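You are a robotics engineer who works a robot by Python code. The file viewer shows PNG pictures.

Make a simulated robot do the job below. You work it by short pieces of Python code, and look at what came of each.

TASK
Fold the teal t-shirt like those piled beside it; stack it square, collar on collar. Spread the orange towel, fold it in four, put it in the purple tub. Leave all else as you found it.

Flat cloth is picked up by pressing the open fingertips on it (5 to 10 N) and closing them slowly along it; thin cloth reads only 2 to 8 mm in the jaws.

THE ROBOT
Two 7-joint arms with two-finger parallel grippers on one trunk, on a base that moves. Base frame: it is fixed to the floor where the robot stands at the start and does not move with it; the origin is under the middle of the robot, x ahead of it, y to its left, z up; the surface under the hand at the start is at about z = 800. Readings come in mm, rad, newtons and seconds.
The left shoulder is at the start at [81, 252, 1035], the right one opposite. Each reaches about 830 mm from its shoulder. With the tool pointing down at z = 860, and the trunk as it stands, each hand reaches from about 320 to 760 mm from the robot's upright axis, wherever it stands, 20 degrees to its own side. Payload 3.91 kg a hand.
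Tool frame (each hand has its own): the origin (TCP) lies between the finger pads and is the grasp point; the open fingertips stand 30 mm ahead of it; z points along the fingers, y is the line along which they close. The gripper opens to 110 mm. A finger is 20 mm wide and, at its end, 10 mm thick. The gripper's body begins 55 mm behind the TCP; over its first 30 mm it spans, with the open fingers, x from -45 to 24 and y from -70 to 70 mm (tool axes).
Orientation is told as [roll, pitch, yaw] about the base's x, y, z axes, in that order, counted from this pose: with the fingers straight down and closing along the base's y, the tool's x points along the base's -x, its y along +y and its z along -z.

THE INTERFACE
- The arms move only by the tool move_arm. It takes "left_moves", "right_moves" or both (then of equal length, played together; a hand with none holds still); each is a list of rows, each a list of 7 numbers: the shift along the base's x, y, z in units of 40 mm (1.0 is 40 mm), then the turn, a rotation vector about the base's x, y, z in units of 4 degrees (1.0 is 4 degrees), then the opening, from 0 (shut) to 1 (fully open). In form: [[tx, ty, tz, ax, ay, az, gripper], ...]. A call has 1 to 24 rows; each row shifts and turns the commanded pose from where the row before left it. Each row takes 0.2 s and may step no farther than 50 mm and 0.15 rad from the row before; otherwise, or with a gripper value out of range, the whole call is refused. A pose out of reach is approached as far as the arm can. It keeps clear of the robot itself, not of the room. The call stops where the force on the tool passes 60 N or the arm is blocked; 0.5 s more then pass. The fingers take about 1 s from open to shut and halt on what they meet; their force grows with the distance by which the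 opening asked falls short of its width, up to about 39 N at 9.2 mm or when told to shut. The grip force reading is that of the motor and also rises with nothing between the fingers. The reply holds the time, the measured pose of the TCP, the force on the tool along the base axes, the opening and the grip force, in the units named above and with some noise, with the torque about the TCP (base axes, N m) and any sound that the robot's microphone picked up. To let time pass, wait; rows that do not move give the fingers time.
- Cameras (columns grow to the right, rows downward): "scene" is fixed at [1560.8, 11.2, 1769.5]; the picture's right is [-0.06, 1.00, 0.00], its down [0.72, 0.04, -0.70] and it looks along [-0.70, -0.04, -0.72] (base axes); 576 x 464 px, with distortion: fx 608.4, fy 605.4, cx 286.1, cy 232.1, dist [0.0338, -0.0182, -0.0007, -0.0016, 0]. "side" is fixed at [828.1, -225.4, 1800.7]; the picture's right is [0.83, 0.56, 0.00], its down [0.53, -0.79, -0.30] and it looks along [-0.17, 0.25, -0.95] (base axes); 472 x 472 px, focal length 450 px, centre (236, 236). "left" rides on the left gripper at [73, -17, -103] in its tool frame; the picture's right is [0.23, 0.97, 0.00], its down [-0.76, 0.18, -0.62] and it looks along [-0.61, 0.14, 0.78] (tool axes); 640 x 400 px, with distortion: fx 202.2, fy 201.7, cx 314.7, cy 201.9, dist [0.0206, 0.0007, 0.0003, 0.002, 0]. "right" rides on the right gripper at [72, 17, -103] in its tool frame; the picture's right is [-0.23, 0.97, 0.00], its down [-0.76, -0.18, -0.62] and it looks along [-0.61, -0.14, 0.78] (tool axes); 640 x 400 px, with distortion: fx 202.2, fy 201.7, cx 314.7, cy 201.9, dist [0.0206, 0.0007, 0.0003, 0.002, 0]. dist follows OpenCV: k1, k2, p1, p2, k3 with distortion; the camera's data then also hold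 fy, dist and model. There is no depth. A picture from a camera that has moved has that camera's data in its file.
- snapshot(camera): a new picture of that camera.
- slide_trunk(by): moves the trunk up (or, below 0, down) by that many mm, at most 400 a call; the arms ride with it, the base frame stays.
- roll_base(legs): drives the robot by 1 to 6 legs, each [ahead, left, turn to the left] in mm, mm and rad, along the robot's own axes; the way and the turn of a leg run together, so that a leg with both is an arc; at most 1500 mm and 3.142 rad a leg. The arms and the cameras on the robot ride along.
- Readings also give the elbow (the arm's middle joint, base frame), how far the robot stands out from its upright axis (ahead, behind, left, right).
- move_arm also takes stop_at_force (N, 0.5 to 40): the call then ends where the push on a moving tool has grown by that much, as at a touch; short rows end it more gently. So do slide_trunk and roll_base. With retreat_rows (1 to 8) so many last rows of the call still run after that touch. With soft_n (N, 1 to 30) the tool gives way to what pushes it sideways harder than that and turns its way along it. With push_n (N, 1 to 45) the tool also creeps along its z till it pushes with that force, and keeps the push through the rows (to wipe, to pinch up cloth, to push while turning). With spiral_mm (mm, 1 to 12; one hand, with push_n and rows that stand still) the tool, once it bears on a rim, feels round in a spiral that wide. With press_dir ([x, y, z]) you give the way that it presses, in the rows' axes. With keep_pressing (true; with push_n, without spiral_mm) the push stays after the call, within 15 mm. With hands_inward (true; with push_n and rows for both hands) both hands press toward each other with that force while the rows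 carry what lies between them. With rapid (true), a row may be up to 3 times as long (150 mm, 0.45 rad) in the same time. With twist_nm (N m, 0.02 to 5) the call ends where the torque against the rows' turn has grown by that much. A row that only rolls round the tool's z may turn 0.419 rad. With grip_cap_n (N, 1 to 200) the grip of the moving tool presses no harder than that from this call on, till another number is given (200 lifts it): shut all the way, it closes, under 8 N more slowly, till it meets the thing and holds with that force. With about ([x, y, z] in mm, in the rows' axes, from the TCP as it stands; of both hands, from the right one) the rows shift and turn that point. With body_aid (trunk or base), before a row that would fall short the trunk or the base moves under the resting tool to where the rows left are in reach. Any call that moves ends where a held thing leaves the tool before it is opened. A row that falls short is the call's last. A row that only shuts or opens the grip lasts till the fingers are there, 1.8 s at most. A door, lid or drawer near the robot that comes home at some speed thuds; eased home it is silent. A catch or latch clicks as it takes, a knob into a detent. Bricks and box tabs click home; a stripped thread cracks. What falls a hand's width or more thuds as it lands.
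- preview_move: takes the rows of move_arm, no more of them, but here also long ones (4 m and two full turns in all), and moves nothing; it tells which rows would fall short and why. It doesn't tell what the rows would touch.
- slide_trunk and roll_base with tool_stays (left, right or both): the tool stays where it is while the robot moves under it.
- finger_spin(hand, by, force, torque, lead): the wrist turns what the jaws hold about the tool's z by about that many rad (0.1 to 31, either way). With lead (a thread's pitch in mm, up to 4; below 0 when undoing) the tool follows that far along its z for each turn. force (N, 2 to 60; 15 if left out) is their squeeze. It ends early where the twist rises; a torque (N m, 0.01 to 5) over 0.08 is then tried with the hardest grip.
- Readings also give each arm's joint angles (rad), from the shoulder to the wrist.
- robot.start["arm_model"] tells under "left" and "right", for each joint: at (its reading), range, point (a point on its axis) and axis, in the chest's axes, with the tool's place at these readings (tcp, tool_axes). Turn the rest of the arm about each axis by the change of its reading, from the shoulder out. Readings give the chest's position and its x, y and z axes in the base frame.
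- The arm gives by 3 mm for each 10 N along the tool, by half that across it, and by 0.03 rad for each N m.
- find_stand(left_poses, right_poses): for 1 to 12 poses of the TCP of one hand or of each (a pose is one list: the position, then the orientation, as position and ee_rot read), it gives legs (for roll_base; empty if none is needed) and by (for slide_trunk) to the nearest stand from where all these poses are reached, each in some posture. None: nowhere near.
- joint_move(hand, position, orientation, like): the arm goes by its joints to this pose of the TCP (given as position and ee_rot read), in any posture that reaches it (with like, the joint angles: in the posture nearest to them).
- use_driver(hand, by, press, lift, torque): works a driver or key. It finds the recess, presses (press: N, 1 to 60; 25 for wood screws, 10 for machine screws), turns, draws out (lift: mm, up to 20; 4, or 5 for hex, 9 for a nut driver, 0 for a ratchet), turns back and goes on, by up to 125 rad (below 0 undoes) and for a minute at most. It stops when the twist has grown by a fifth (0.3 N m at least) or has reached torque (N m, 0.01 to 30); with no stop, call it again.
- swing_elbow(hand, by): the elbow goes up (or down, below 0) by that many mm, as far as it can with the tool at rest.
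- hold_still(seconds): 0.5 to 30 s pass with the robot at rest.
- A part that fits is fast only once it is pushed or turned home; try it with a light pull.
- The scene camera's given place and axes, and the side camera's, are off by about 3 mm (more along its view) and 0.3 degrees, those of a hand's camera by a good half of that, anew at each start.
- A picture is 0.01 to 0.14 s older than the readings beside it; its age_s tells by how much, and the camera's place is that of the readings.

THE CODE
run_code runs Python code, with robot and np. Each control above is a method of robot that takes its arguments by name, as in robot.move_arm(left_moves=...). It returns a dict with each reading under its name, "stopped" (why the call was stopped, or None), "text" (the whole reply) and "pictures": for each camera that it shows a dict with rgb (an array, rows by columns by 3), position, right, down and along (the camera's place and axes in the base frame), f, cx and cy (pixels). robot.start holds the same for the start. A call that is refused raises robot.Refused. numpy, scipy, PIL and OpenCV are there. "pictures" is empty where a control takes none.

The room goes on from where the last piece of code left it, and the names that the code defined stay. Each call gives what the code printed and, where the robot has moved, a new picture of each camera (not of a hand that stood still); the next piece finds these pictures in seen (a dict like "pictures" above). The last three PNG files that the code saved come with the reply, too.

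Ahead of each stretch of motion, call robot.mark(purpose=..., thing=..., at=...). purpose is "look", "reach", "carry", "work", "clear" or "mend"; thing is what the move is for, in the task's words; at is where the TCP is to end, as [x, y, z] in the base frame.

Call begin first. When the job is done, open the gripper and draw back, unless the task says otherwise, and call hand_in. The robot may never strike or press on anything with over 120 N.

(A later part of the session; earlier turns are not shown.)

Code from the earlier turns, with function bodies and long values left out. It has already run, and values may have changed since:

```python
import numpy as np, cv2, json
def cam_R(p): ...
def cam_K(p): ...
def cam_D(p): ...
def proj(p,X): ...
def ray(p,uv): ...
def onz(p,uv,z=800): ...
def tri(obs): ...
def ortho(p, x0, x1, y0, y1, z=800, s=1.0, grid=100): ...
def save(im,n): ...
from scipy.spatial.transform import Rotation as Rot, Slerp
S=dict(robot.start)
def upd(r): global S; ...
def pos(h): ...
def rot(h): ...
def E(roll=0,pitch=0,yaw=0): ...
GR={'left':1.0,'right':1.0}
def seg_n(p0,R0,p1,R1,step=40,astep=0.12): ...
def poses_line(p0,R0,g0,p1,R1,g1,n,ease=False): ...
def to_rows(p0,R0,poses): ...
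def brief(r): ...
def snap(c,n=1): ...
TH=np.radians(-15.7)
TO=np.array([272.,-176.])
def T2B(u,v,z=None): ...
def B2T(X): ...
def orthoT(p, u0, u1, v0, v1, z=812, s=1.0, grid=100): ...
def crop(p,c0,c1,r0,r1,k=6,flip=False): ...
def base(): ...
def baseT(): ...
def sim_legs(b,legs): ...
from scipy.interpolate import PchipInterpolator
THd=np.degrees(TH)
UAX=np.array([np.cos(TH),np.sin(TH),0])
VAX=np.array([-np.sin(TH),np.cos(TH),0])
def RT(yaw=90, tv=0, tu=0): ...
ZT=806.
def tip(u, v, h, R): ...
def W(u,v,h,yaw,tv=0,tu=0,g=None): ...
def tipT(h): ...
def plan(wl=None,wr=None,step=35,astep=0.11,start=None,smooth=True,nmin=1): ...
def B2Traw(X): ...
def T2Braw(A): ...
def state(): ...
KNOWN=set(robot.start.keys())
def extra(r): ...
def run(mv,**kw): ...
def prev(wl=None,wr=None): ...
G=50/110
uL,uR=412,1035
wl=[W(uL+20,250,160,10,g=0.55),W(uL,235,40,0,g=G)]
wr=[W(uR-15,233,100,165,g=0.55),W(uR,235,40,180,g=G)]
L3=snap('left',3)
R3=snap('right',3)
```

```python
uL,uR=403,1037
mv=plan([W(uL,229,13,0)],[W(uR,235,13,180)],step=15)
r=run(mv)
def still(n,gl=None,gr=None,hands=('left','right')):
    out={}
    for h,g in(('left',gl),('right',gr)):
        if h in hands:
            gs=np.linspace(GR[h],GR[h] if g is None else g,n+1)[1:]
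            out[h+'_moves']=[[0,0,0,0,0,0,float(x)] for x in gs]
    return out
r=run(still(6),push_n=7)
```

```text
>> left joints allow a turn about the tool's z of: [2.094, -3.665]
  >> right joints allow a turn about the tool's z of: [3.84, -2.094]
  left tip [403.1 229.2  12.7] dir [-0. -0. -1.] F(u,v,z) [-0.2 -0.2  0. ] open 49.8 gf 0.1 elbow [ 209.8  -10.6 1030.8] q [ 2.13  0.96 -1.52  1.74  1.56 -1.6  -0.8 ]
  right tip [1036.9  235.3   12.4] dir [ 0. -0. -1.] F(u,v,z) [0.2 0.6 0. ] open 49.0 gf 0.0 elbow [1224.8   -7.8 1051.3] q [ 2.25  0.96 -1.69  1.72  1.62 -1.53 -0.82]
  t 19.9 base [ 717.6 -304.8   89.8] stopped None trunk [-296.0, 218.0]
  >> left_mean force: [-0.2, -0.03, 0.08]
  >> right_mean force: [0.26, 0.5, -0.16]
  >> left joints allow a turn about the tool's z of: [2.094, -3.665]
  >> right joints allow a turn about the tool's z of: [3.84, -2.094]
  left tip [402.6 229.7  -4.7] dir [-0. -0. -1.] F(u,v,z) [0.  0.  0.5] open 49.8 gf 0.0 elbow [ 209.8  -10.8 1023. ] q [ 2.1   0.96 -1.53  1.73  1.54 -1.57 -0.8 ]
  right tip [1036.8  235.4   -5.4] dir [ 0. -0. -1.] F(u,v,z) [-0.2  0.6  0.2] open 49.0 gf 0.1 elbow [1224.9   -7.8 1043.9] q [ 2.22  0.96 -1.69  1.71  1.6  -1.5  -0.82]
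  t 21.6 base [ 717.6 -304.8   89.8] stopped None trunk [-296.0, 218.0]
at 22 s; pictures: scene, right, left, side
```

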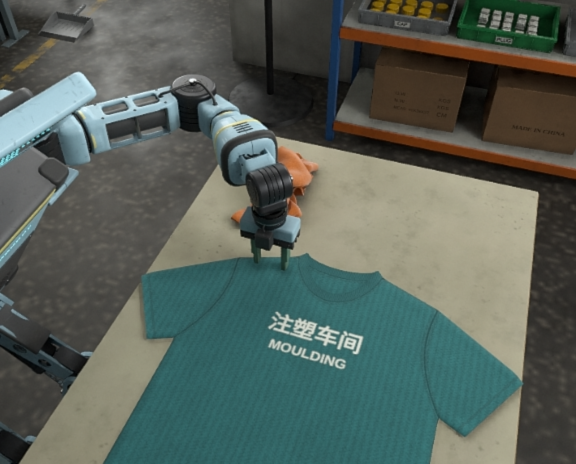

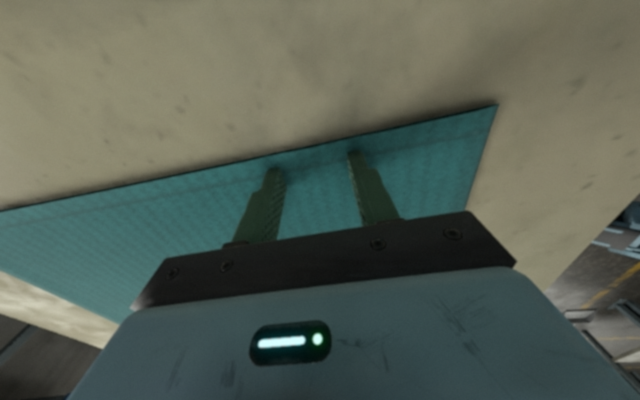

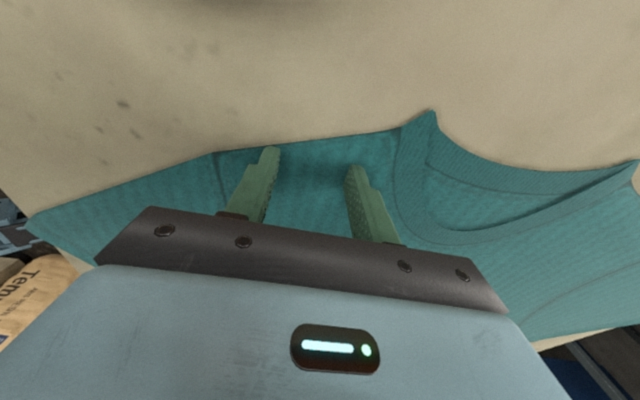

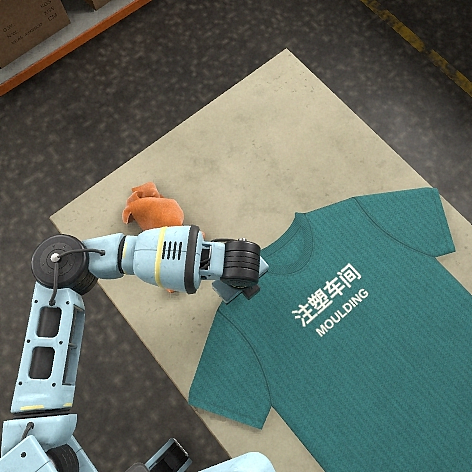

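```python
r=run(still(6),push_n=7)
```

```text
>> left_mean force: [-0.65, -0.12, 5.87]
  >> right_mean force: [0.58, 0.38, 5.8]
  >> left joints allow a turn about the tool's z of: [2.094, -3.665]
  >> right joints allow a turn about the tool's z of: [3.84, -2.094]
  left tip [402.7 229.8  -5.9] dir [ 0. -0. -1.] F(u,v,z) [-0.6 -0.3  6.3] open 49.8 gf 0.0 elbow [ 209.7  -10.7 1021.7] q [ 2.09  0.96 -1.53  1.73  1.53 -1.57 -0.8 ]
  right tip [1037.   235.2   -6.8] dir [ 0. -0. -1.] F(u,v,z) [0.4 0.5 5.6] open 49.0 gf 0.1 elbow [1224.5   -7.  1042.9] q [ 2.21  0.96 -1.69  1.71  1.59 -1.49 -0.82]
  t 23.0 base [ 717.6 -304.8   89.8] stopped None trunk [-296.0, 218.0]
at 23 s; pictures: scene, side
```

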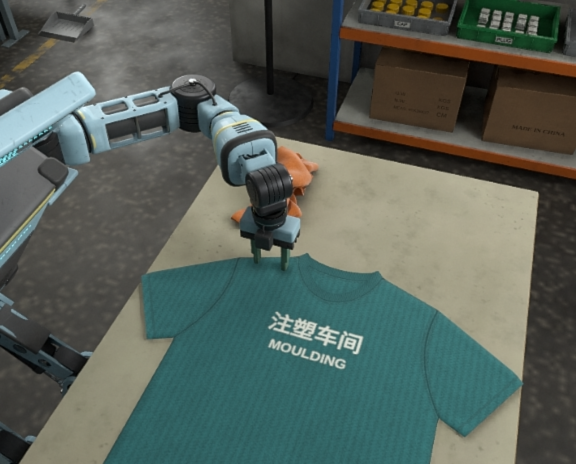

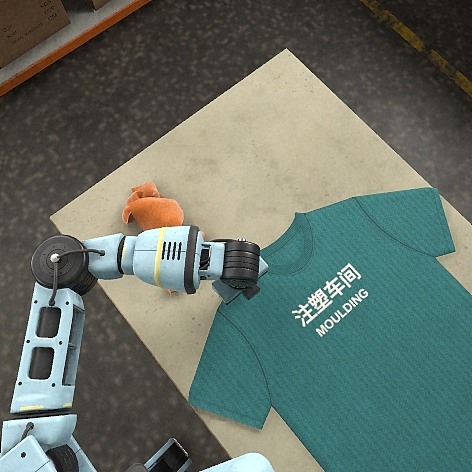

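```python
ZT=799.
mv=still(10,0,0)
for k in mv: mv[k]+= [[0,0,0,0,0,0,0.]]*2
r=run(mv,push_n=7)
L4=snap('left',3);R4=snap('right',3)
save(np.vstack([crop(L4,200,440,100,240,5,True),crop(R4,200,440,100,240,5,True)]),'a.png')
```

```text
>> left_mean force: [-0.22, 0.04, 6.94]
  >> right_mean force: [-0.26, -0.32, 6.9]
  >> left joints allow a turn about the tool's z of: [2.094, -3.665]
  >> right joints allow a turn about the tool's z of: [3.84, -2.094]
  left tip [403.8 229.8   1.3] dir [ 0.  0. -1.] F(u,v,z) [1.  0.5 6.7] open 2.2 gf 39.3 elbow [ 209.7  -10.7 1021.7] q [ 2.09  0.96 -1.52  1.74  1.53 -1.57 -0.8 ]
  right tip [1.0366e+03 2.3570e+02 2.0000e-01] dir [-0.  0. -1.] F(u,v,z) [-0.6 -0.9  6.6] open 2.6 gf 23.1 elbow [1224.7   -7.7 1042.1] q [ 2.21  0.96 -1.69  1.71  1.59 -1.49 -0.81]
  t 27.6 base [ 717.6 -304.8   89.8] stopped None trunk [-296.0, 218.0]
at 28 s; pictures: scene, right, left, side, a.png
```

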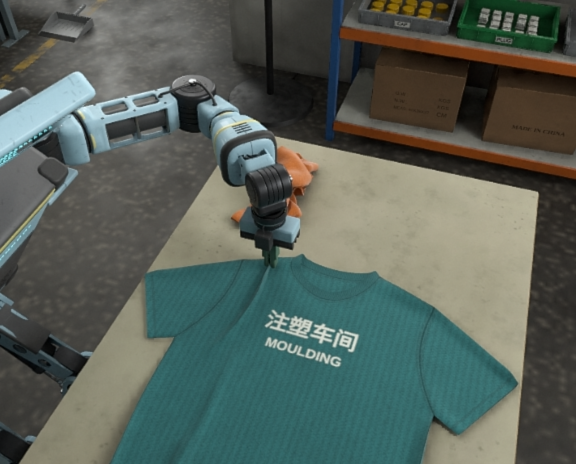

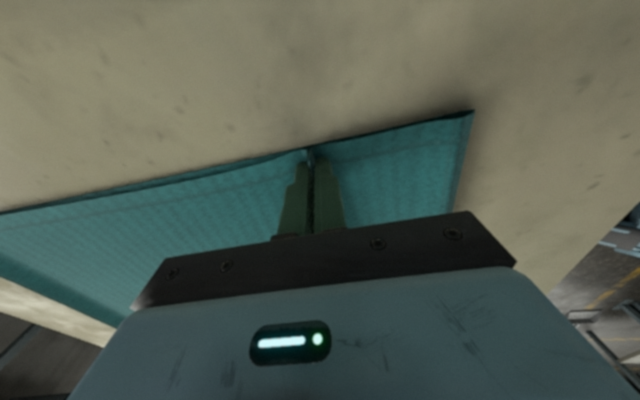

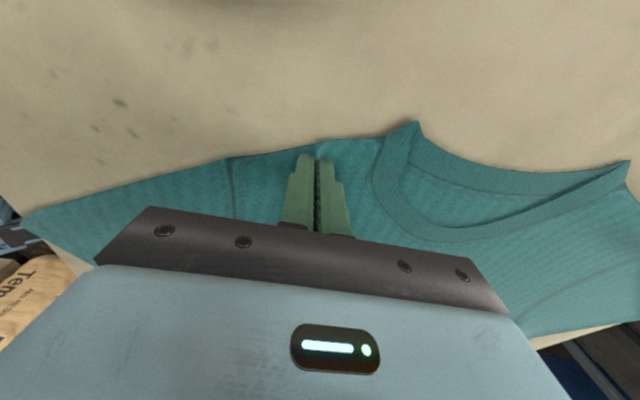

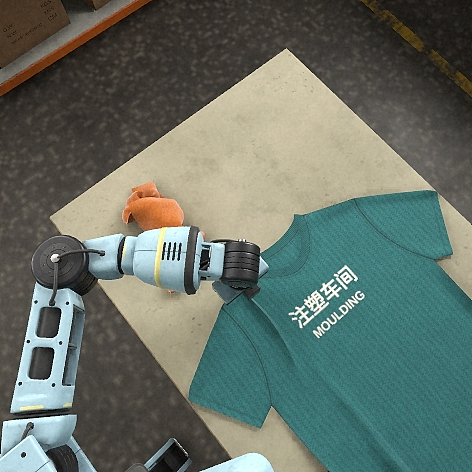

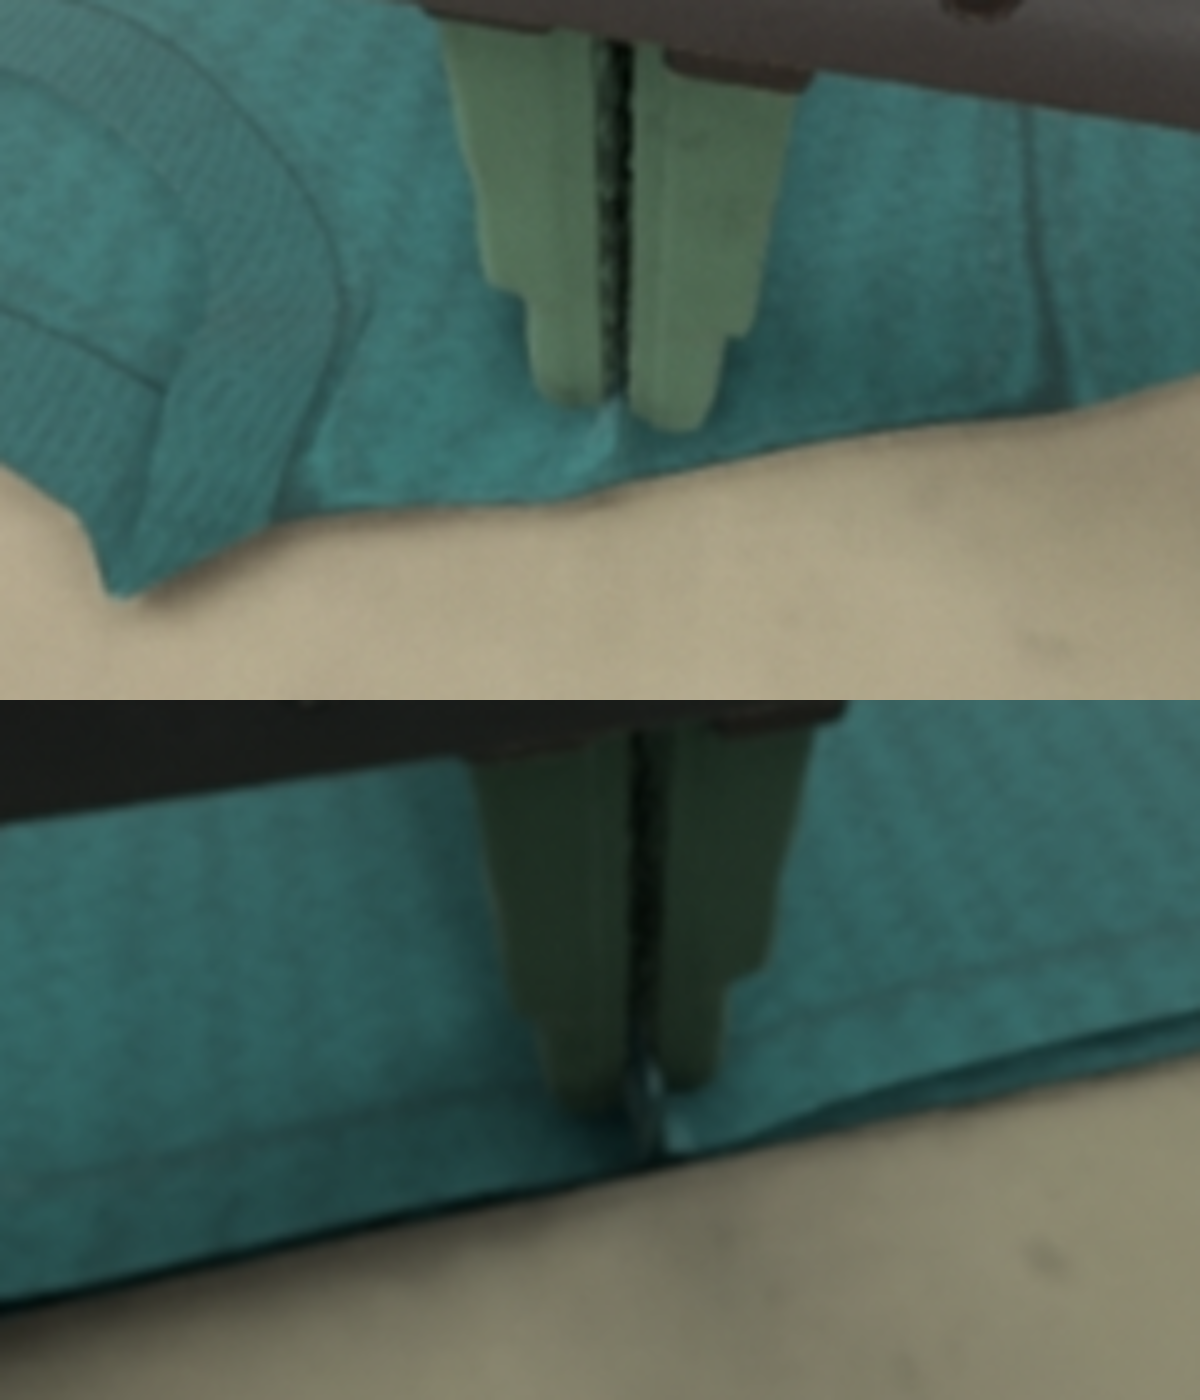

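```python
robot.mark(purpose='work',thing='teal t-shirt: fold the near side under',at=tip(uL,90,8,RT(0,15)).tolist())
r=run(plan([W(uL-1,255,90,0)],[W(uR+1,258,90,180)],step=22))
L4=snap('left',3);R4=snap('right',3)
save(np.vstack([crop(L4,140,500,40,240,3,True),crop(R4,140,500,40,240,3,True)]),'a.png')
```

```text
>> left joints allow a turn about the tool's z of: [2.094, -3.84]
  >> right joints allow a turn about the tool's z of: [3.84, -2.094]
  left tip [401.5 255.2  86.2] dir [-0. -0. -1.] F(u,v,z) [ 0.8  0.  -0.3] open 2.2 gf 38.7 elbow [ 226.3    7.6 1053. ] q [ 2.21  0.88 -1.44  1.59  1.61 -1.74 -0.86]
  right tip [1038.   258.4   86. ] dir [ 0.   -0.01 -1.  ] F(u,v,z) [-0.5  0.4 -0.2] open 2.4 gf 39.5 elbow [1209.7    5.8 1074.9] q [ 2.33  0.9  -1.61  1.58  1.68 -1.67 -0.88]
  t 29.2 base [ 717.6 -304.8   89.8] stopped None trunk [-296.0, 218.0]
at 29 s; pictures: scene, right, left, side, a.png
```

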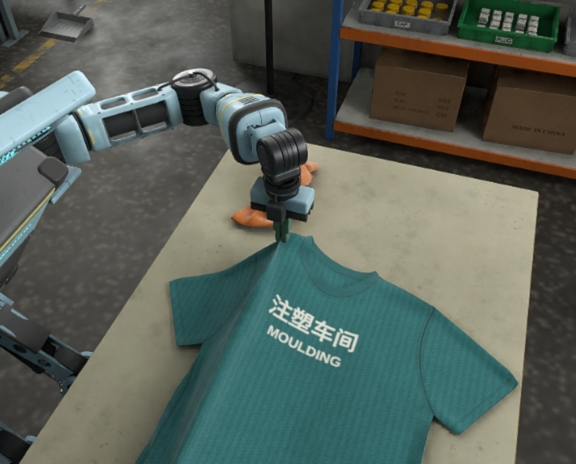

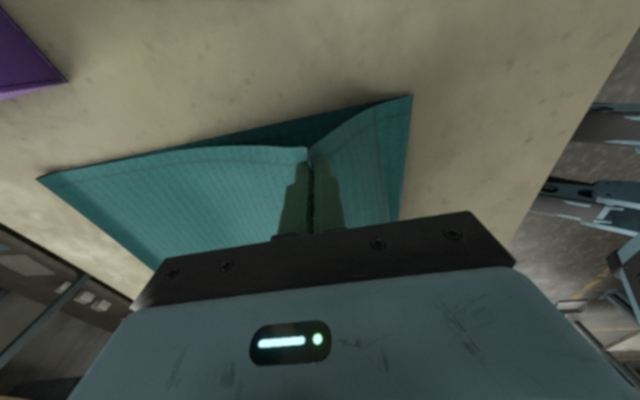

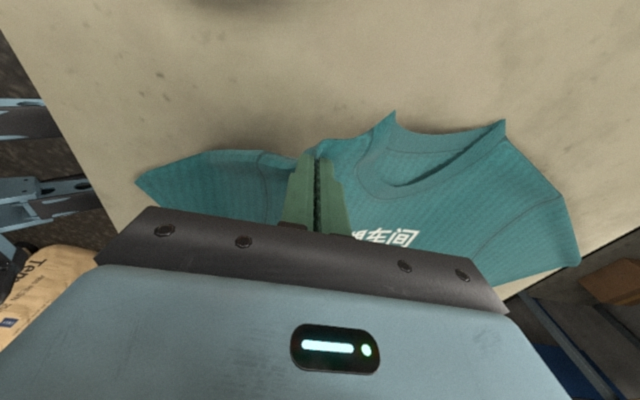

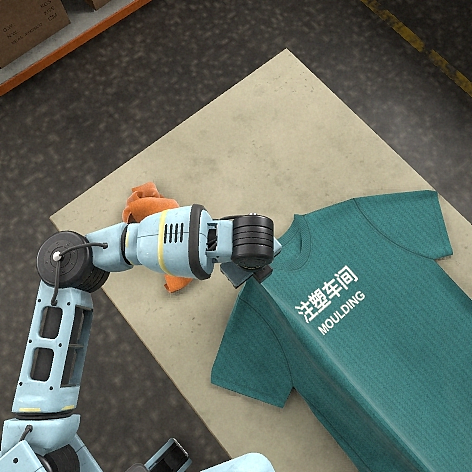

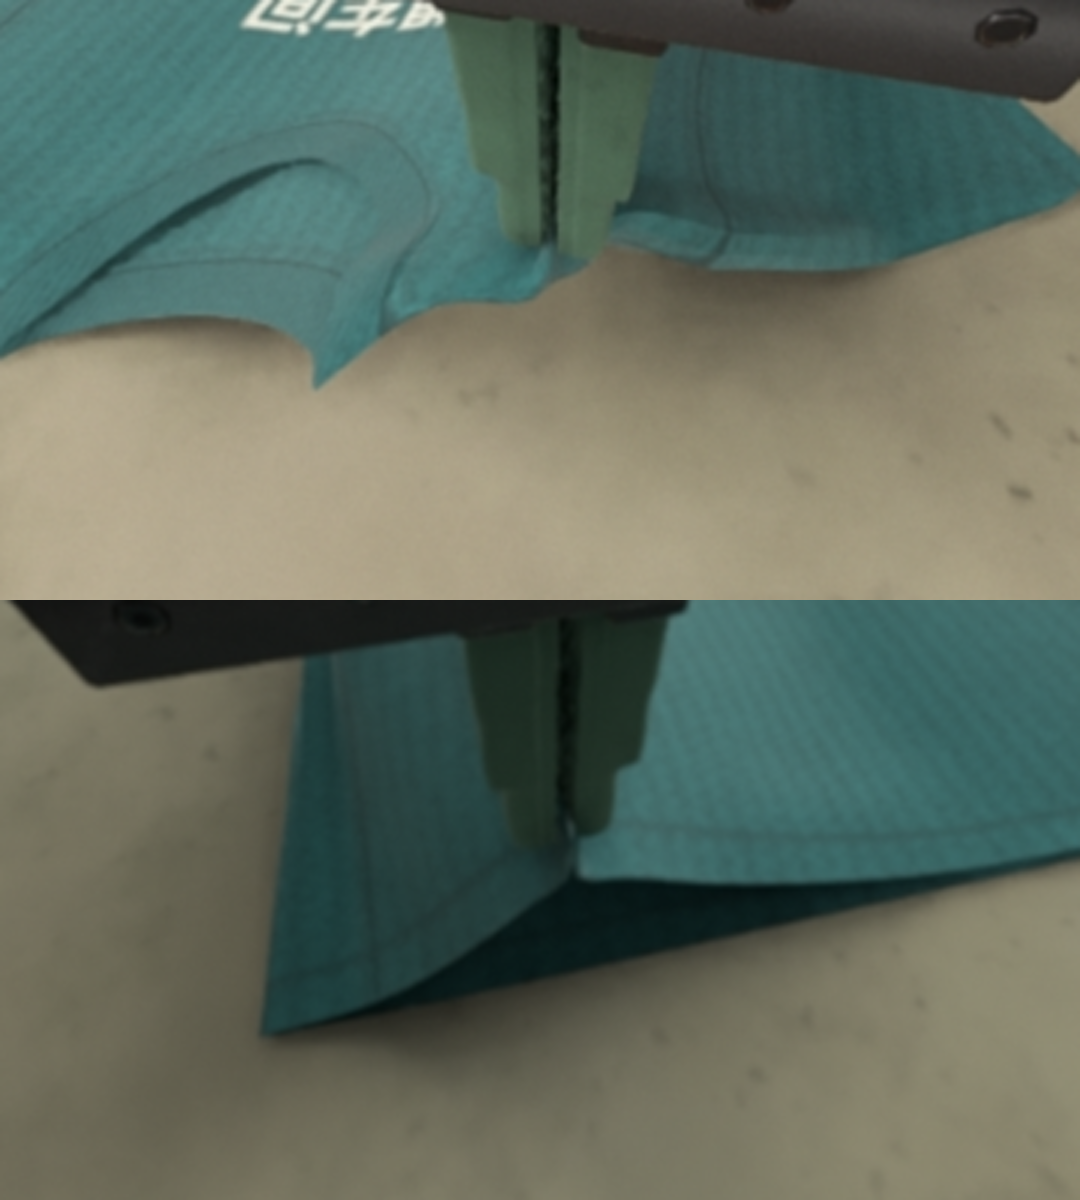

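```python
robot.mark(purpose='mend',thing='teal t-shirt: regrip at the hem corner (only the top layer was held)',at=tip(1037,155,0,RT(180)).tolist())
r=run(plan(None,[W(1036,238,22,180,g=0)],step=25))
r=run(plan(None,[W(1036,236,24,180,g=0.3),W(1037,215,45,180,g=G),W(1037,160,40,180,g=G)],step=18,nmin=7))
R5=snap('right',4)
save(orthoT(R5,900,1120,60,420,z=802,s=3,grid=20),'a.png')
```

```text
>> right joints allow a turn about the tool's z of: [3.84, -2.094]
  left tip [401.6 255.1  86.4] dir [ 0. -0. -1.] F(u,v,z) [ 0.9 -0.  -0.4] open 2.2 gf 39.5 elbow [ 226.3    7.6 1053. ] q [ 2.21  0.88 -1.44  1.59  1.61 -1.74 -0.86]
  right tip [1036.5  237.2   21.4] dir [-0.  0. -1.] F(u,v,z) [-0.2  0.2 -0.5] open 2.4 gf 38.9 elbow [1224.9   -7.7 1046.2] q [ 2.21  0.96 -1.63  1.71  1.6  -1.55 -0.82]
  t 30.4 base [ 717.6 -304.8   89.8] stopped None trunk [-296.0, 218.0]
  >> right joints allow a turn about the tool's z of: [3.665, -2.269]
  left tip [401.5 255.   86.3] dir [-0. -0. -1.] F(u,v,z) [ 0.5 -0.1 -0.4] open 2.2 gf 39.2 elbow [ 226.4    7.6 1051. ] q [ 2.21  0.88 -1.44  1.6   1.61 -1.75 -0.86]
  right tip [1036.7  160.4   40. ] dir [-0.  0. -1.] F(u,v,z) [ 0.1  0.1 -0.3] open 50.0 gf 0.0 elbow [1257.8  -55.7 1052. ] q [ 2.27  1.14 -1.63  2.03  1.63 -1.58 -0.68]
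  t 32.2 base [ 717.6 -304.8   89.8] stopped None trunk [-296.0, 218.0]
at 32 s; pictures: scene, right, side, a.png
```

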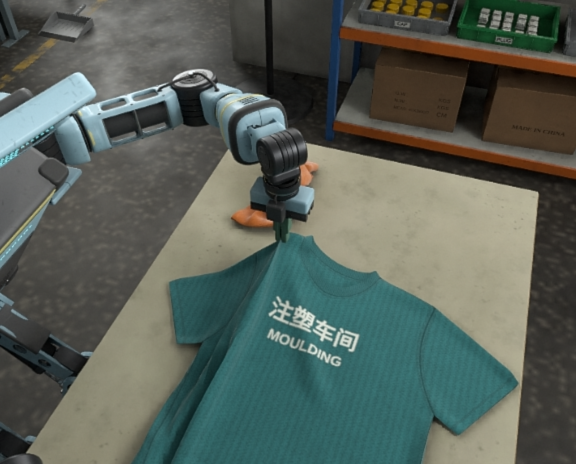

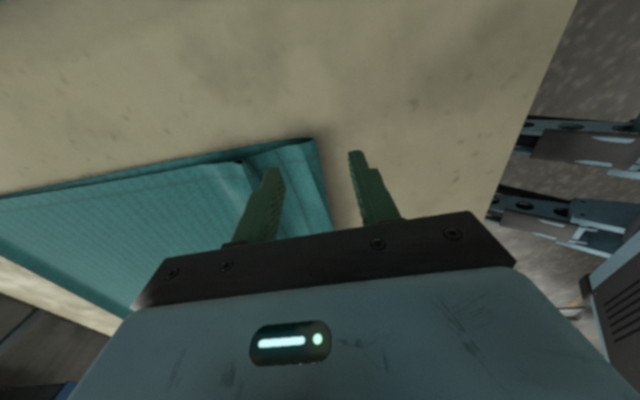

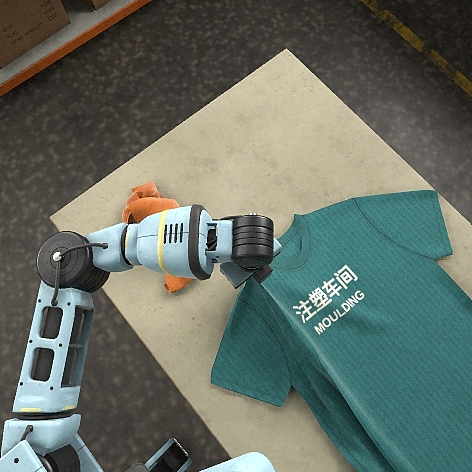

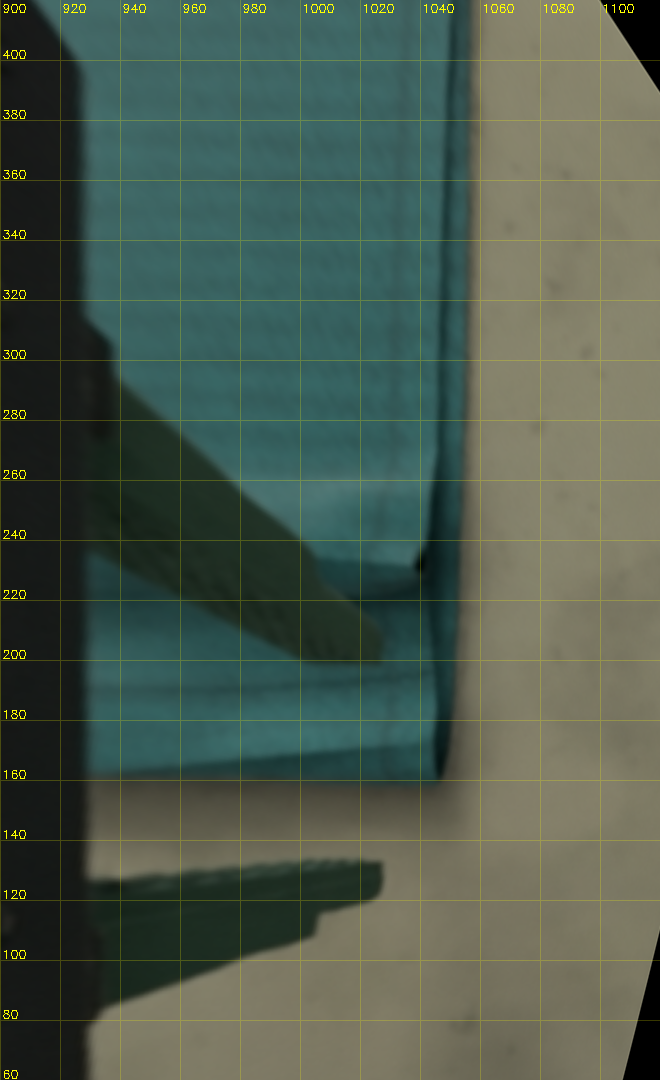

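```python
def pinch(hands,N=7,pre=4,step=6.5):
    mv={}
    g0=max(GR[h] for h in hands)*110
    n=max(2,int(np.ceil((g0-10)/step)))
    for h in hands:
        gs=[GR[h]]*pre+list(np.linspace(GR[h],10/110,n+1)[1:])+[0,0]
        mv[h+'_moves']=[[0,0,0,0,0,0,float(g)] for g in gs]
    return run(mv,push_n=N)
def extra(r):
    for l in r['text'].split('\n'):
        if l.split(':')[0] not in KNOWN and 'joints allow' not in l: print('  >>',l)
np.set_printoptions(suppress=True)
robot.mark(purpose='reach',thing='teal t-shirt, hem corner at the side seam',at=tip(1030,190,0,RT(180)).tolist())
r=run(plan(None,[W(1030,188,22,180,g=44/110),W(1030,190,2.5,180)],step=14))
r=pinch(['right'])
```

```text
left tip [401.5 255.1  86.3] dir [ 0. -0. -1.] F(u,v,z) [ 0.5 -0.1 -0.4] open 2.2 gf 38.7 elbow [ 226.4    7.6 1051. ] q [ 2.21  0.88 -1.44  1.6   1.61 -1.75 -0.86]
  right tip [1029.7  190.     2.4] dir [ 0.   -0.01 -1.  ] F(u,v,z) [0.4 0.  0.4] open 44.0 gf 0.2 elbow [1242.7  -30.8 1043.1] q [ 2.22  1.05 -1.68  1.91  1.58 -1.51 -0.71]
  t 33.9 base [ 717.6 -304.8   89.8] stopped None trunk [-296.0, 218.0]
  >> left_mean force: [0.55, -0.21, -0.38]
  >> right_mean force: [-0.2, -1.27, 6.37]
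  left tip [401.4 254.4  86.2] dir [ 0. -0. -1.] F(u,v,z) [ 0.6 -0.  -0.4] open 2.2 gf 38.6 elbow [ 226.4    7.6 1051. ] q [ 2.21  0.88 -1.44  1.6   1.61 -1.75 -0.86]
  right tip [1029.5  189.4    0.2] dir [ 0.01 -0.   -1.  ] F(u,v,z) [-1.  -2.   6.4] open 2.4 gf 32.3 elbow [1242.5  -29.7 1041. ] q [ 2.21  1.05 -1.68  1.91  1.57 -1.51 -0.71]
  t 37.9 base [ 717.6 -304.8   89.8] stopped None trunk [-296.0, 218.0]
at 38 s; pictures: scene, right, side
```

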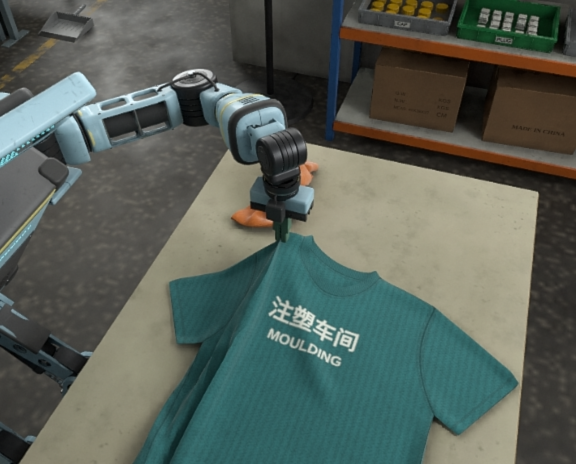

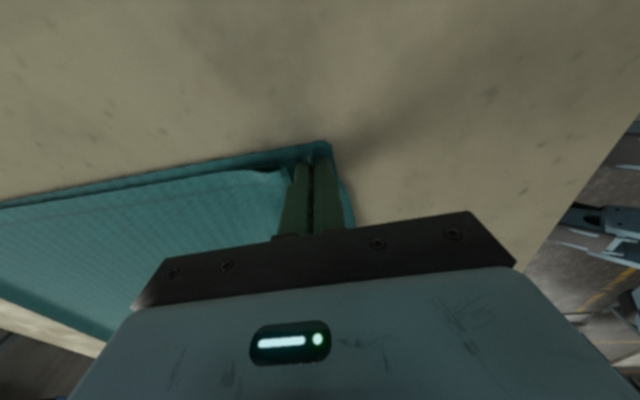

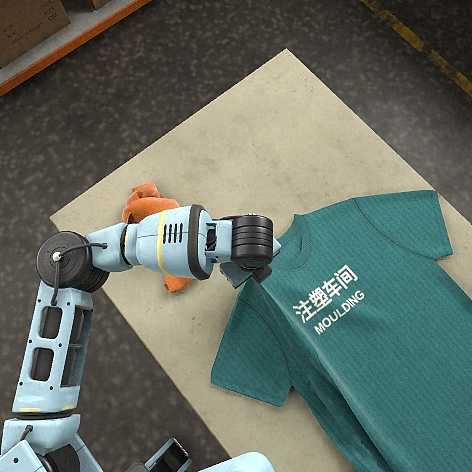

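```python
for v0,tt,te in[(-10,45,25),(0,35,25),(10,30,30),(0,55,30),(20,40,30)]:
    wl=[W(403,230,200,0,10),W(403,130,380,0,tt*.7),W(403,v0,495,0,tt),W(403,v0+150,370,0,tt*.9),W(403,v0+340,190,0,te),W(403,v0+490,12,0,te),W(403,v0+490,12,0,te)]
    wr=[W(1036,200,290,180,10),W(1036,130,490,180,tt*.7),W(1036,v0,605,180,tt),W(1036,v0+150,480,180,tt*.9),W(1036,v0+340,300,180,te),W(1036,v0+490,115,180,te),W(1036,v0+400,15,180,0)]
    print(v0,tt,te); prev(wl,wr)
```

```text
-10 45 25
left hand would fall short: row 3, 4 (row 3: joint 1, 6 at its end (1 is at the shoulder); short by 124.0 mm and 0.157 rad; another posture of the arm reaches the last pose; with body_aid the robot looks for a place from which the rows are in reach)
right hand would fall short: row 2, 3, 4 (row 2: joint 1, 6 at its end (1 is at the shoulder); short by 76.0 mm and 0.122 rad; another posture of the arm reaches the last pose; with body_aid the robot looks for a place from which the rows are in reach)
0 35 25
left hand would fall short: row 3, 4 (row 3: joint 1, 6 at its end (1 is at the shoulder); short by 149.0 mm and 0.157 rad; another posture of the arm reaches the last pose; with body_aid the robot looks for a place from which the rows are in reach)
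right hand would fall short: row 2, 3, 4 (row 2: joint 1, 6 at its end (1 is at the shoulder); short by 98.0 mm and 0.122 rad; another posture of the arm reaches the last pose; with body_aid the robot looks for a place from which the rows are in reach)
10 30 30
left hand would fall short: row 3, 4 (row 3: joint 1, 6 at its end (1 is at the shoulder); short by 157.0 mm and 0.14 rad; another posture of the arm reaches the last pose; with body_aid the robot looks for a place from which the rows are in reach)
right hand would fall short: row 2, 3, 4 (row 2: joint 1, 6 at its end (1 is at the shoulder); short by 107.0 mm and 0.087 rad; another posture of the arm reaches the last pose; with body_aid the robot looks for a place from which the rows are in reach)
0 55 30
left hand would fall short: row 3, 4 (row 3: joint 1, 6 at its end (1 is at the shoulder); short by 78.0 mm and 0.122 rad; another posture of the arm reaches the last pose; with body_aid the robot looks for a place from which the rows are in reach)
right hand would fall short: row 2, 3, 4 (row 2: joint 1, 6 at its end (1 is at the shoulder); short by 44.0 mm and 0.087 rad; another posture of the arm reaches the last pose; with body_aid the robot looks for a place from which the rows are in reach)
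20 40 30
left hand would fall short: row 3, 4 (row 3: joint 1, 6 at its end (1 is at the shoulder); short by 118.0 mm and 0.157 rad; another posture of the arm reaches the last pose; with body_aid the robot looks for a place from which the rows are in reach)
right hand would fall short: row 2, 3, 4, 7 (row 2: joint 1, 6 at its end (1 is at the shoulder); short by 90.0 mm and 0.122 rad; the last pose is in reach with the trunk moved by -50.0 mm; with body_aid the robot looks for a place from which the rows are in reach)
at 38 s; pictures: scene, side
```

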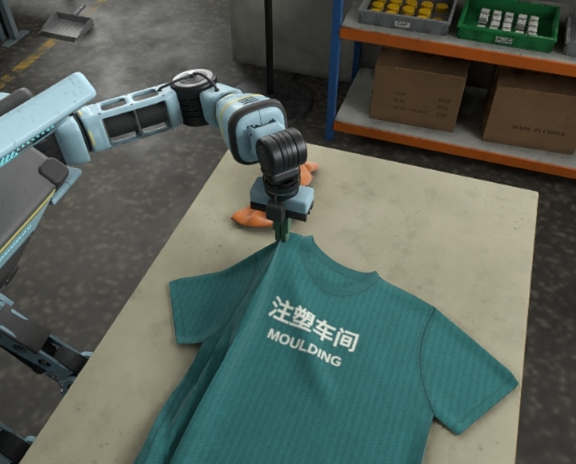

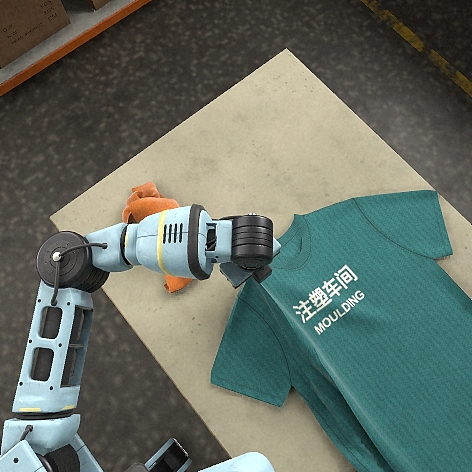

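```python
for v0,tt,te in[(-10,75,25),(-10,90,25),(0,80,30),(-10,105,25)]:
    wl=[W(403,230,200,0,15),W(403,130,380,0,tt*.7),W(403,v0,495,0,tt),W(403,v0+150,370,0,tt*.7),W(403,v0+340,190,0,te+10),W(403,v0+490,12,0,te),W(403,v0+490,12,0,te)]
    wr=[W(1036,200,290,180,25),W(1036,130,490,180,tt*.8),W(1036,v0,605,180,tt),W(1036,v0+150,480,180,tt*.8),W(1036,v0+340,300,180,te+20),W(1036,v0+490,115,180,te+10),W(1036,v0+400,15,180,10)]
    print(v0,tt,te); prev(wl,wr)
```

```text
-10 75 25
right hand would fall short: row 3, 4 (row 3: joint 1, 6 at its end (1 is at the shoulder); short by 91.0 mm and 0.14 rad; another posture of the arm reaches the last pose; with body_aid the robot looks for a place from which the rows are in reach)
-10 90 25
right hand would fall short: row 3 (row 3: joint 1, 6 at its end (1 is at the shoulder); short by 7.0 mm and 0.0 rad; another posture of the arm reaches the last pose; with body_aid the robot looks for a place from which the rows are in reach)
0 80 30
right hand would fall short: row 3 (row 3: joint 1, 6 at its end (1 is at the shoulder); short by 54.0 mm and 0.087 rad; another posture of the arm reaches the last pose; with body_aid the robot looks for a place from which the rows are in reach)
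-10 105 25
left hand would fall short: row 3, 4 (row 3: joint 4 at its end (1 is at the shoulder); short by 161.0 mm and 0.524 rad; another posture of the arm reaches the last pose; with body_aid the robot looks for a place from which the rows are in reach)
at 38 s; pictures: scene, side
```

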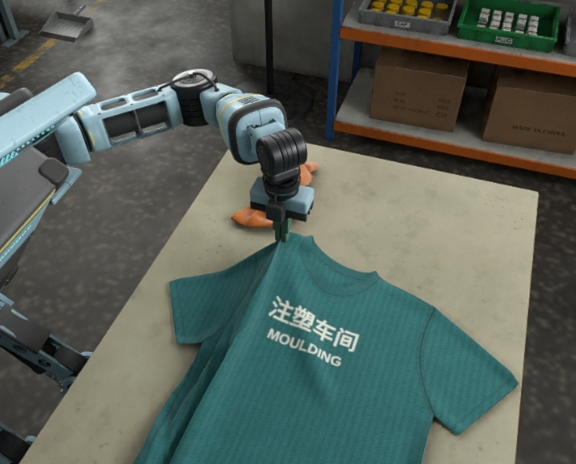

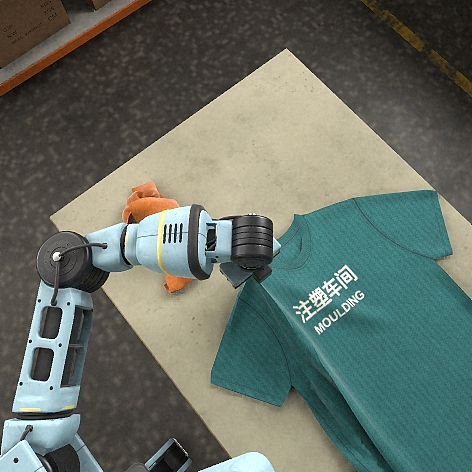

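```python
v0=12
upL=[W(403,240,130,0,3),W(403,215,250,0,20),W(403,140,380,0,48),W(403,70,460,0,68),W(403,v0,505,0,82)]
upR=[W(1032,195,130,180,3),W(1035,195,330,180,32),W(1036,140,485,180,65),W(1036,70,565,180,83),W(1036,v0,608,180,93)]
dnL=[W(403,v0+40,460,0,72),W(403,v0+160,365,0,52),W(403,v0+300,230,0,32),W(403,v0+410,105,0,22),W(403,v0+485,10,0,18)]
dnR=[W(1036,v0+40,565,180,85),W(1036,v0+160,470,180,65),W(1036,v0+300,335,180,45),W(1036,v0+410,210,180,32),W(1036,v0+485,100,180,24)]
prev(upL+dnL+[dnL[-1]],upR+dnR+[W(1036,v0+400,15,180,0)])
```

```text
left hand would fall short: row 10, 11 (row 10: the arm is stretched; short by 20.0 mm and 0.017 rad; the last pose is in reach with the trunk moved by -100.0 mm; with body_aid the robot looks for a place from which the rows are in reach)
at 38 s; pictures: scene, side
```

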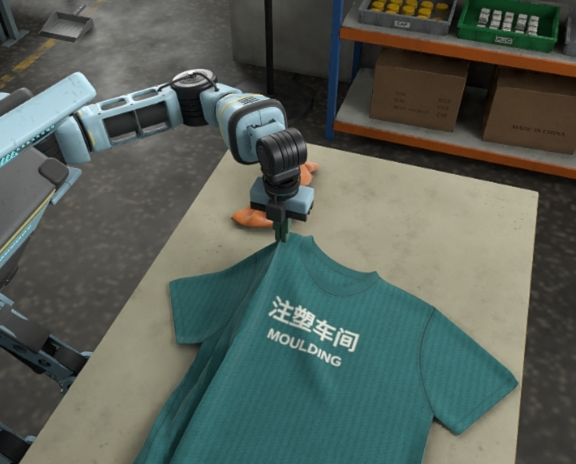

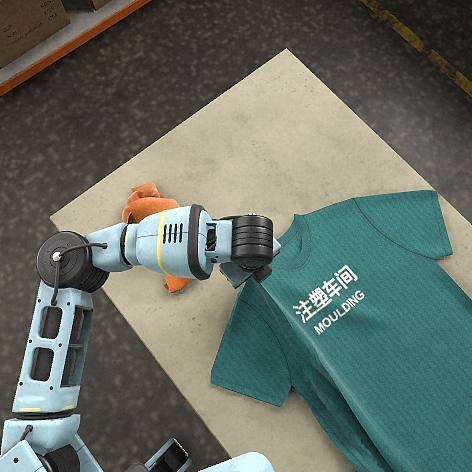

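```python
robot.mark(purpose='work',thing='teal t-shirt: turn it face down with one side folded in',at=tip(403,497,10,RT(0,30)).tolist())
r=run(plan(upL,upR,step=32,astep=0.10))
```

```text
left tip [403.   12.8 505.1] dir [ 0.    0.99 -0.14] F(u,v,z) [2.7 1.7 1.1] open 2.2 gf 38.9 elbow [ 169.  -124.  1151.1] q [ 2.85  1.15 -0.64  2.33  1.53 -1.93 -0.53]
  right tip [1036.6   12.8  604.5] dir [-0.01  1.    0.05] F(u,v,z) [-3.1 -1.5 -3.7] open 2.4 gf 32.6 elbow [1243.9 -105.3 1186. ] q [ 2.95  1.02 -0.67  2.13  1.3  -1.89 -0.7 ]
  t 42.9 base [ 717.6 -304.8   89.8] stopped None trunk [-296.0, 218.0]
at 43 s; pictures: scene, right, left, side
```

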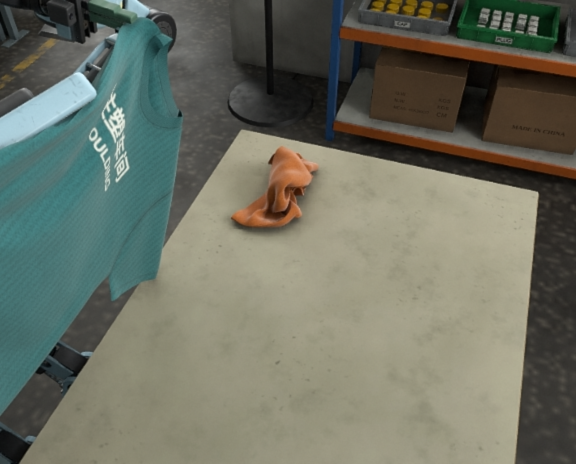

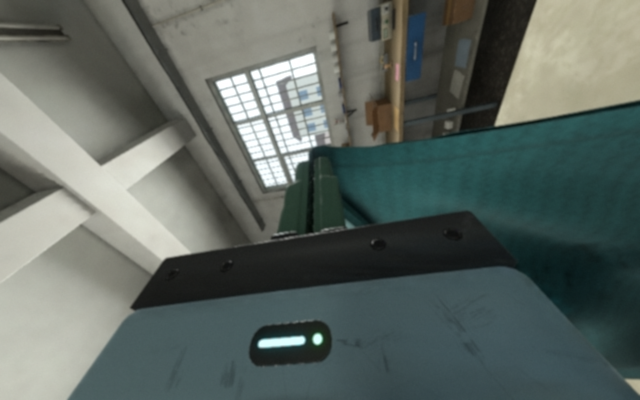

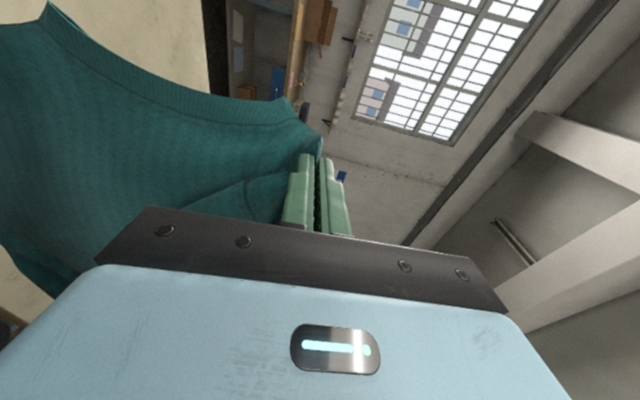

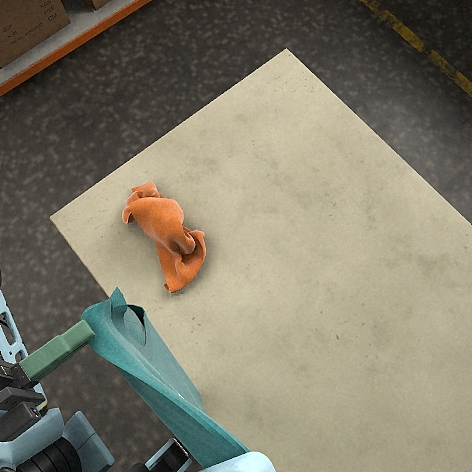

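```python
SC=snap('scene',3);SD=snap('side',3)
save(np.hstack([crop(SC,60,220,180,340,4),crop(SD,80,240,280,440,4)]),'a.png')
def onv(p,uv,v):
    d=ray(p,uv);o=np.array(p['position']); t=(v-B2Traw([o])[0,1])/(d@VAX); X=B2T(o+d*t[:,None]); X[:,2]-=ZT; return X
for v in (0,12,30): print(v,onv(SC,[[158,279],[111,301],[109,275],[181,115]],v).tolist())
print(B2T(onz(SC,[[158,279]],803)))
```

```text
0 [[489.8, -0.0, -33.89999999999998], [640.6, 0.0, 74.5], [624.9, -0.0, 131.39999999999998], [294.6, -0.0, 258.29999999999995]]
12 [[505.7, 12.0, -11.100000000000023], [653.0, 12.0, 94.89999999999998], [637.7, 12.0, 150.39999999999998], [314.9, 12.0, 274.5]]
30 [[529.5, 30.0, 23.100000000000023], [671.7, 30.0, 125.39999999999998], [656.9, 30.0, 179.0], [345.4, 30.0, 298.70000000000005]]
[[516.2  19.9 803. ]]
at 46 s; pictures: a.png
```

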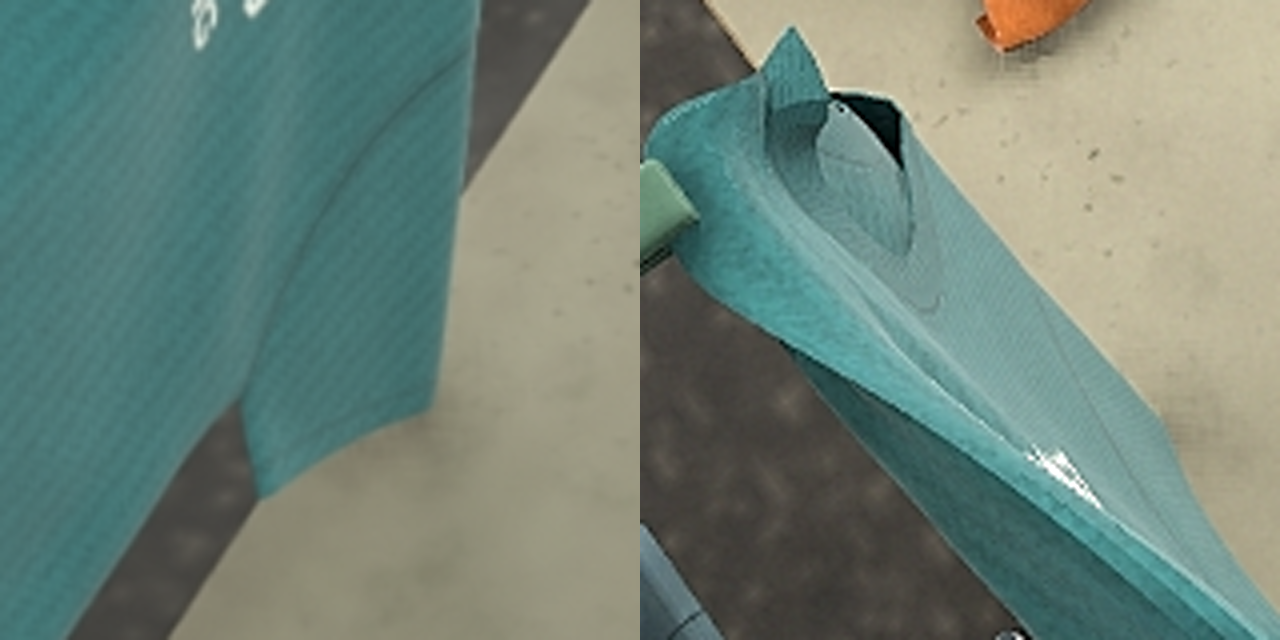

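```python
dnL=[W(403,60,475,0,72),W(403,180,375,0,54),W(403,320,240,0,40),W(403,435,110,0,36),W(403,490,42,0,36),W(403,510,9,0,36)]
dnR=[W(1036,60,577,180,85),W(1036,180,477,180,66),W(1036,320,342,180,48),W(1036,435,212,180,36),W(1036,490,140,180,30),W(1036,503,98,180,26)]
t=prev(dnL+[W(403,535,12,0,38)],dnR+[W(1036,422,14,180,5)])
r=run(plan(dnL[:4],dnR[:4],step=28,astep=0.09))
```

```text
every row is in reach
  left tip [403.2 434.7 109.9] dir [-0.01  0.59 -0.81] F(u,v,z) [1.1 0.2 1. ] open 2.2 gf 39.1 elbow [ 262.2   39.5 1017.9] q [ 2.06  0.74 -1.24  1.36  1.09 -1.28 -0.97]
  right tip [1035.6  434.8  211.8] dir [ 0.    0.59 -0.81] F(u,v,z) [-0.1 -0.4 -2.3] open 2.2 gf 32.1 elbow [1158.2   51.3 1060.9] q [ 2.21  0.69 -1.15  1.25  1.14 -1.46 -1.07]
  t 50.3 base [ 717.6 -304.8   89.8] stopped None trunk [-296.0, 218.0]
at 50 s; pictures: scene, right, left, side
```

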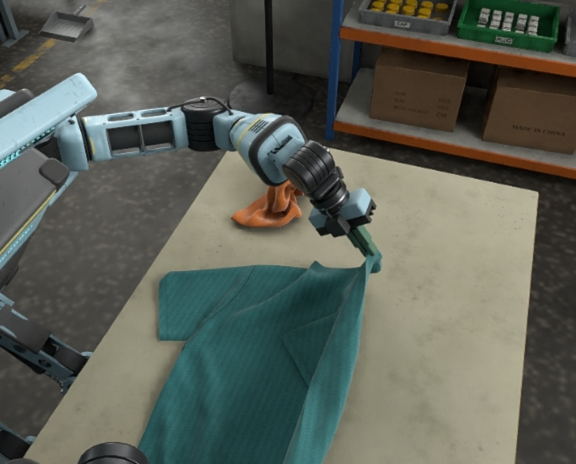

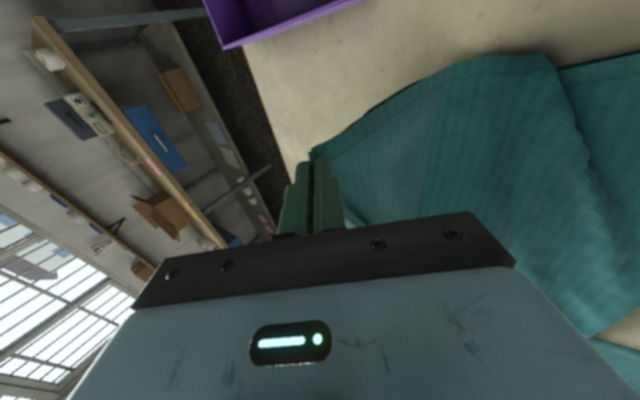

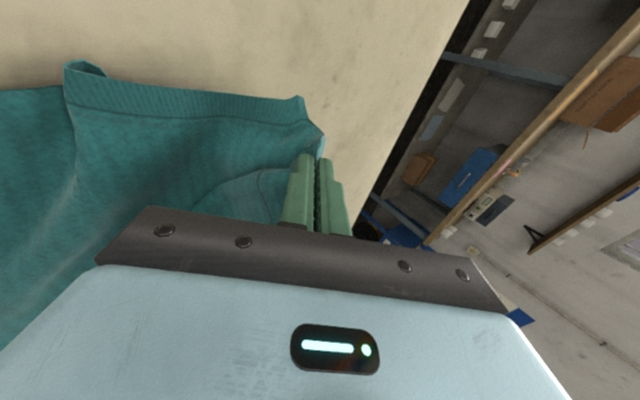

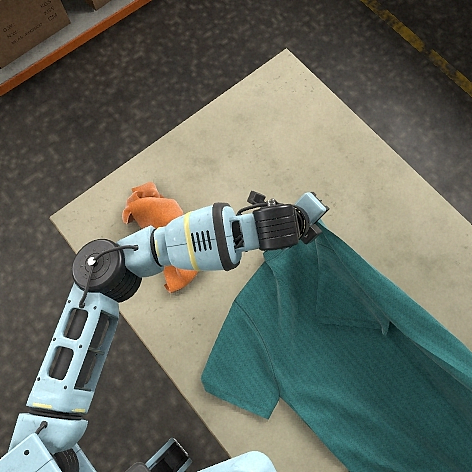

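```python
SD=snap('side',4);SC=snap('scene',4);R6=snap('right',3);L6=snap('left',3)
save(np.hstack([orthoT(SD,300,1000,-30,620,z=802,s=1,grid=50),orthoT(SC,300,900,-30,620,z=802,s=1,grid=50)]),'a.png')
save(np.hstack([orthoT(L6,300,700,-30,620,z=802,s=1.2,grid=50),orthoT(R6,650,1200,-30,620,z=802,s=1.2,grid=50)]),'b.png')
```

```text
at 52 s; pictures: a.png, b.png
```

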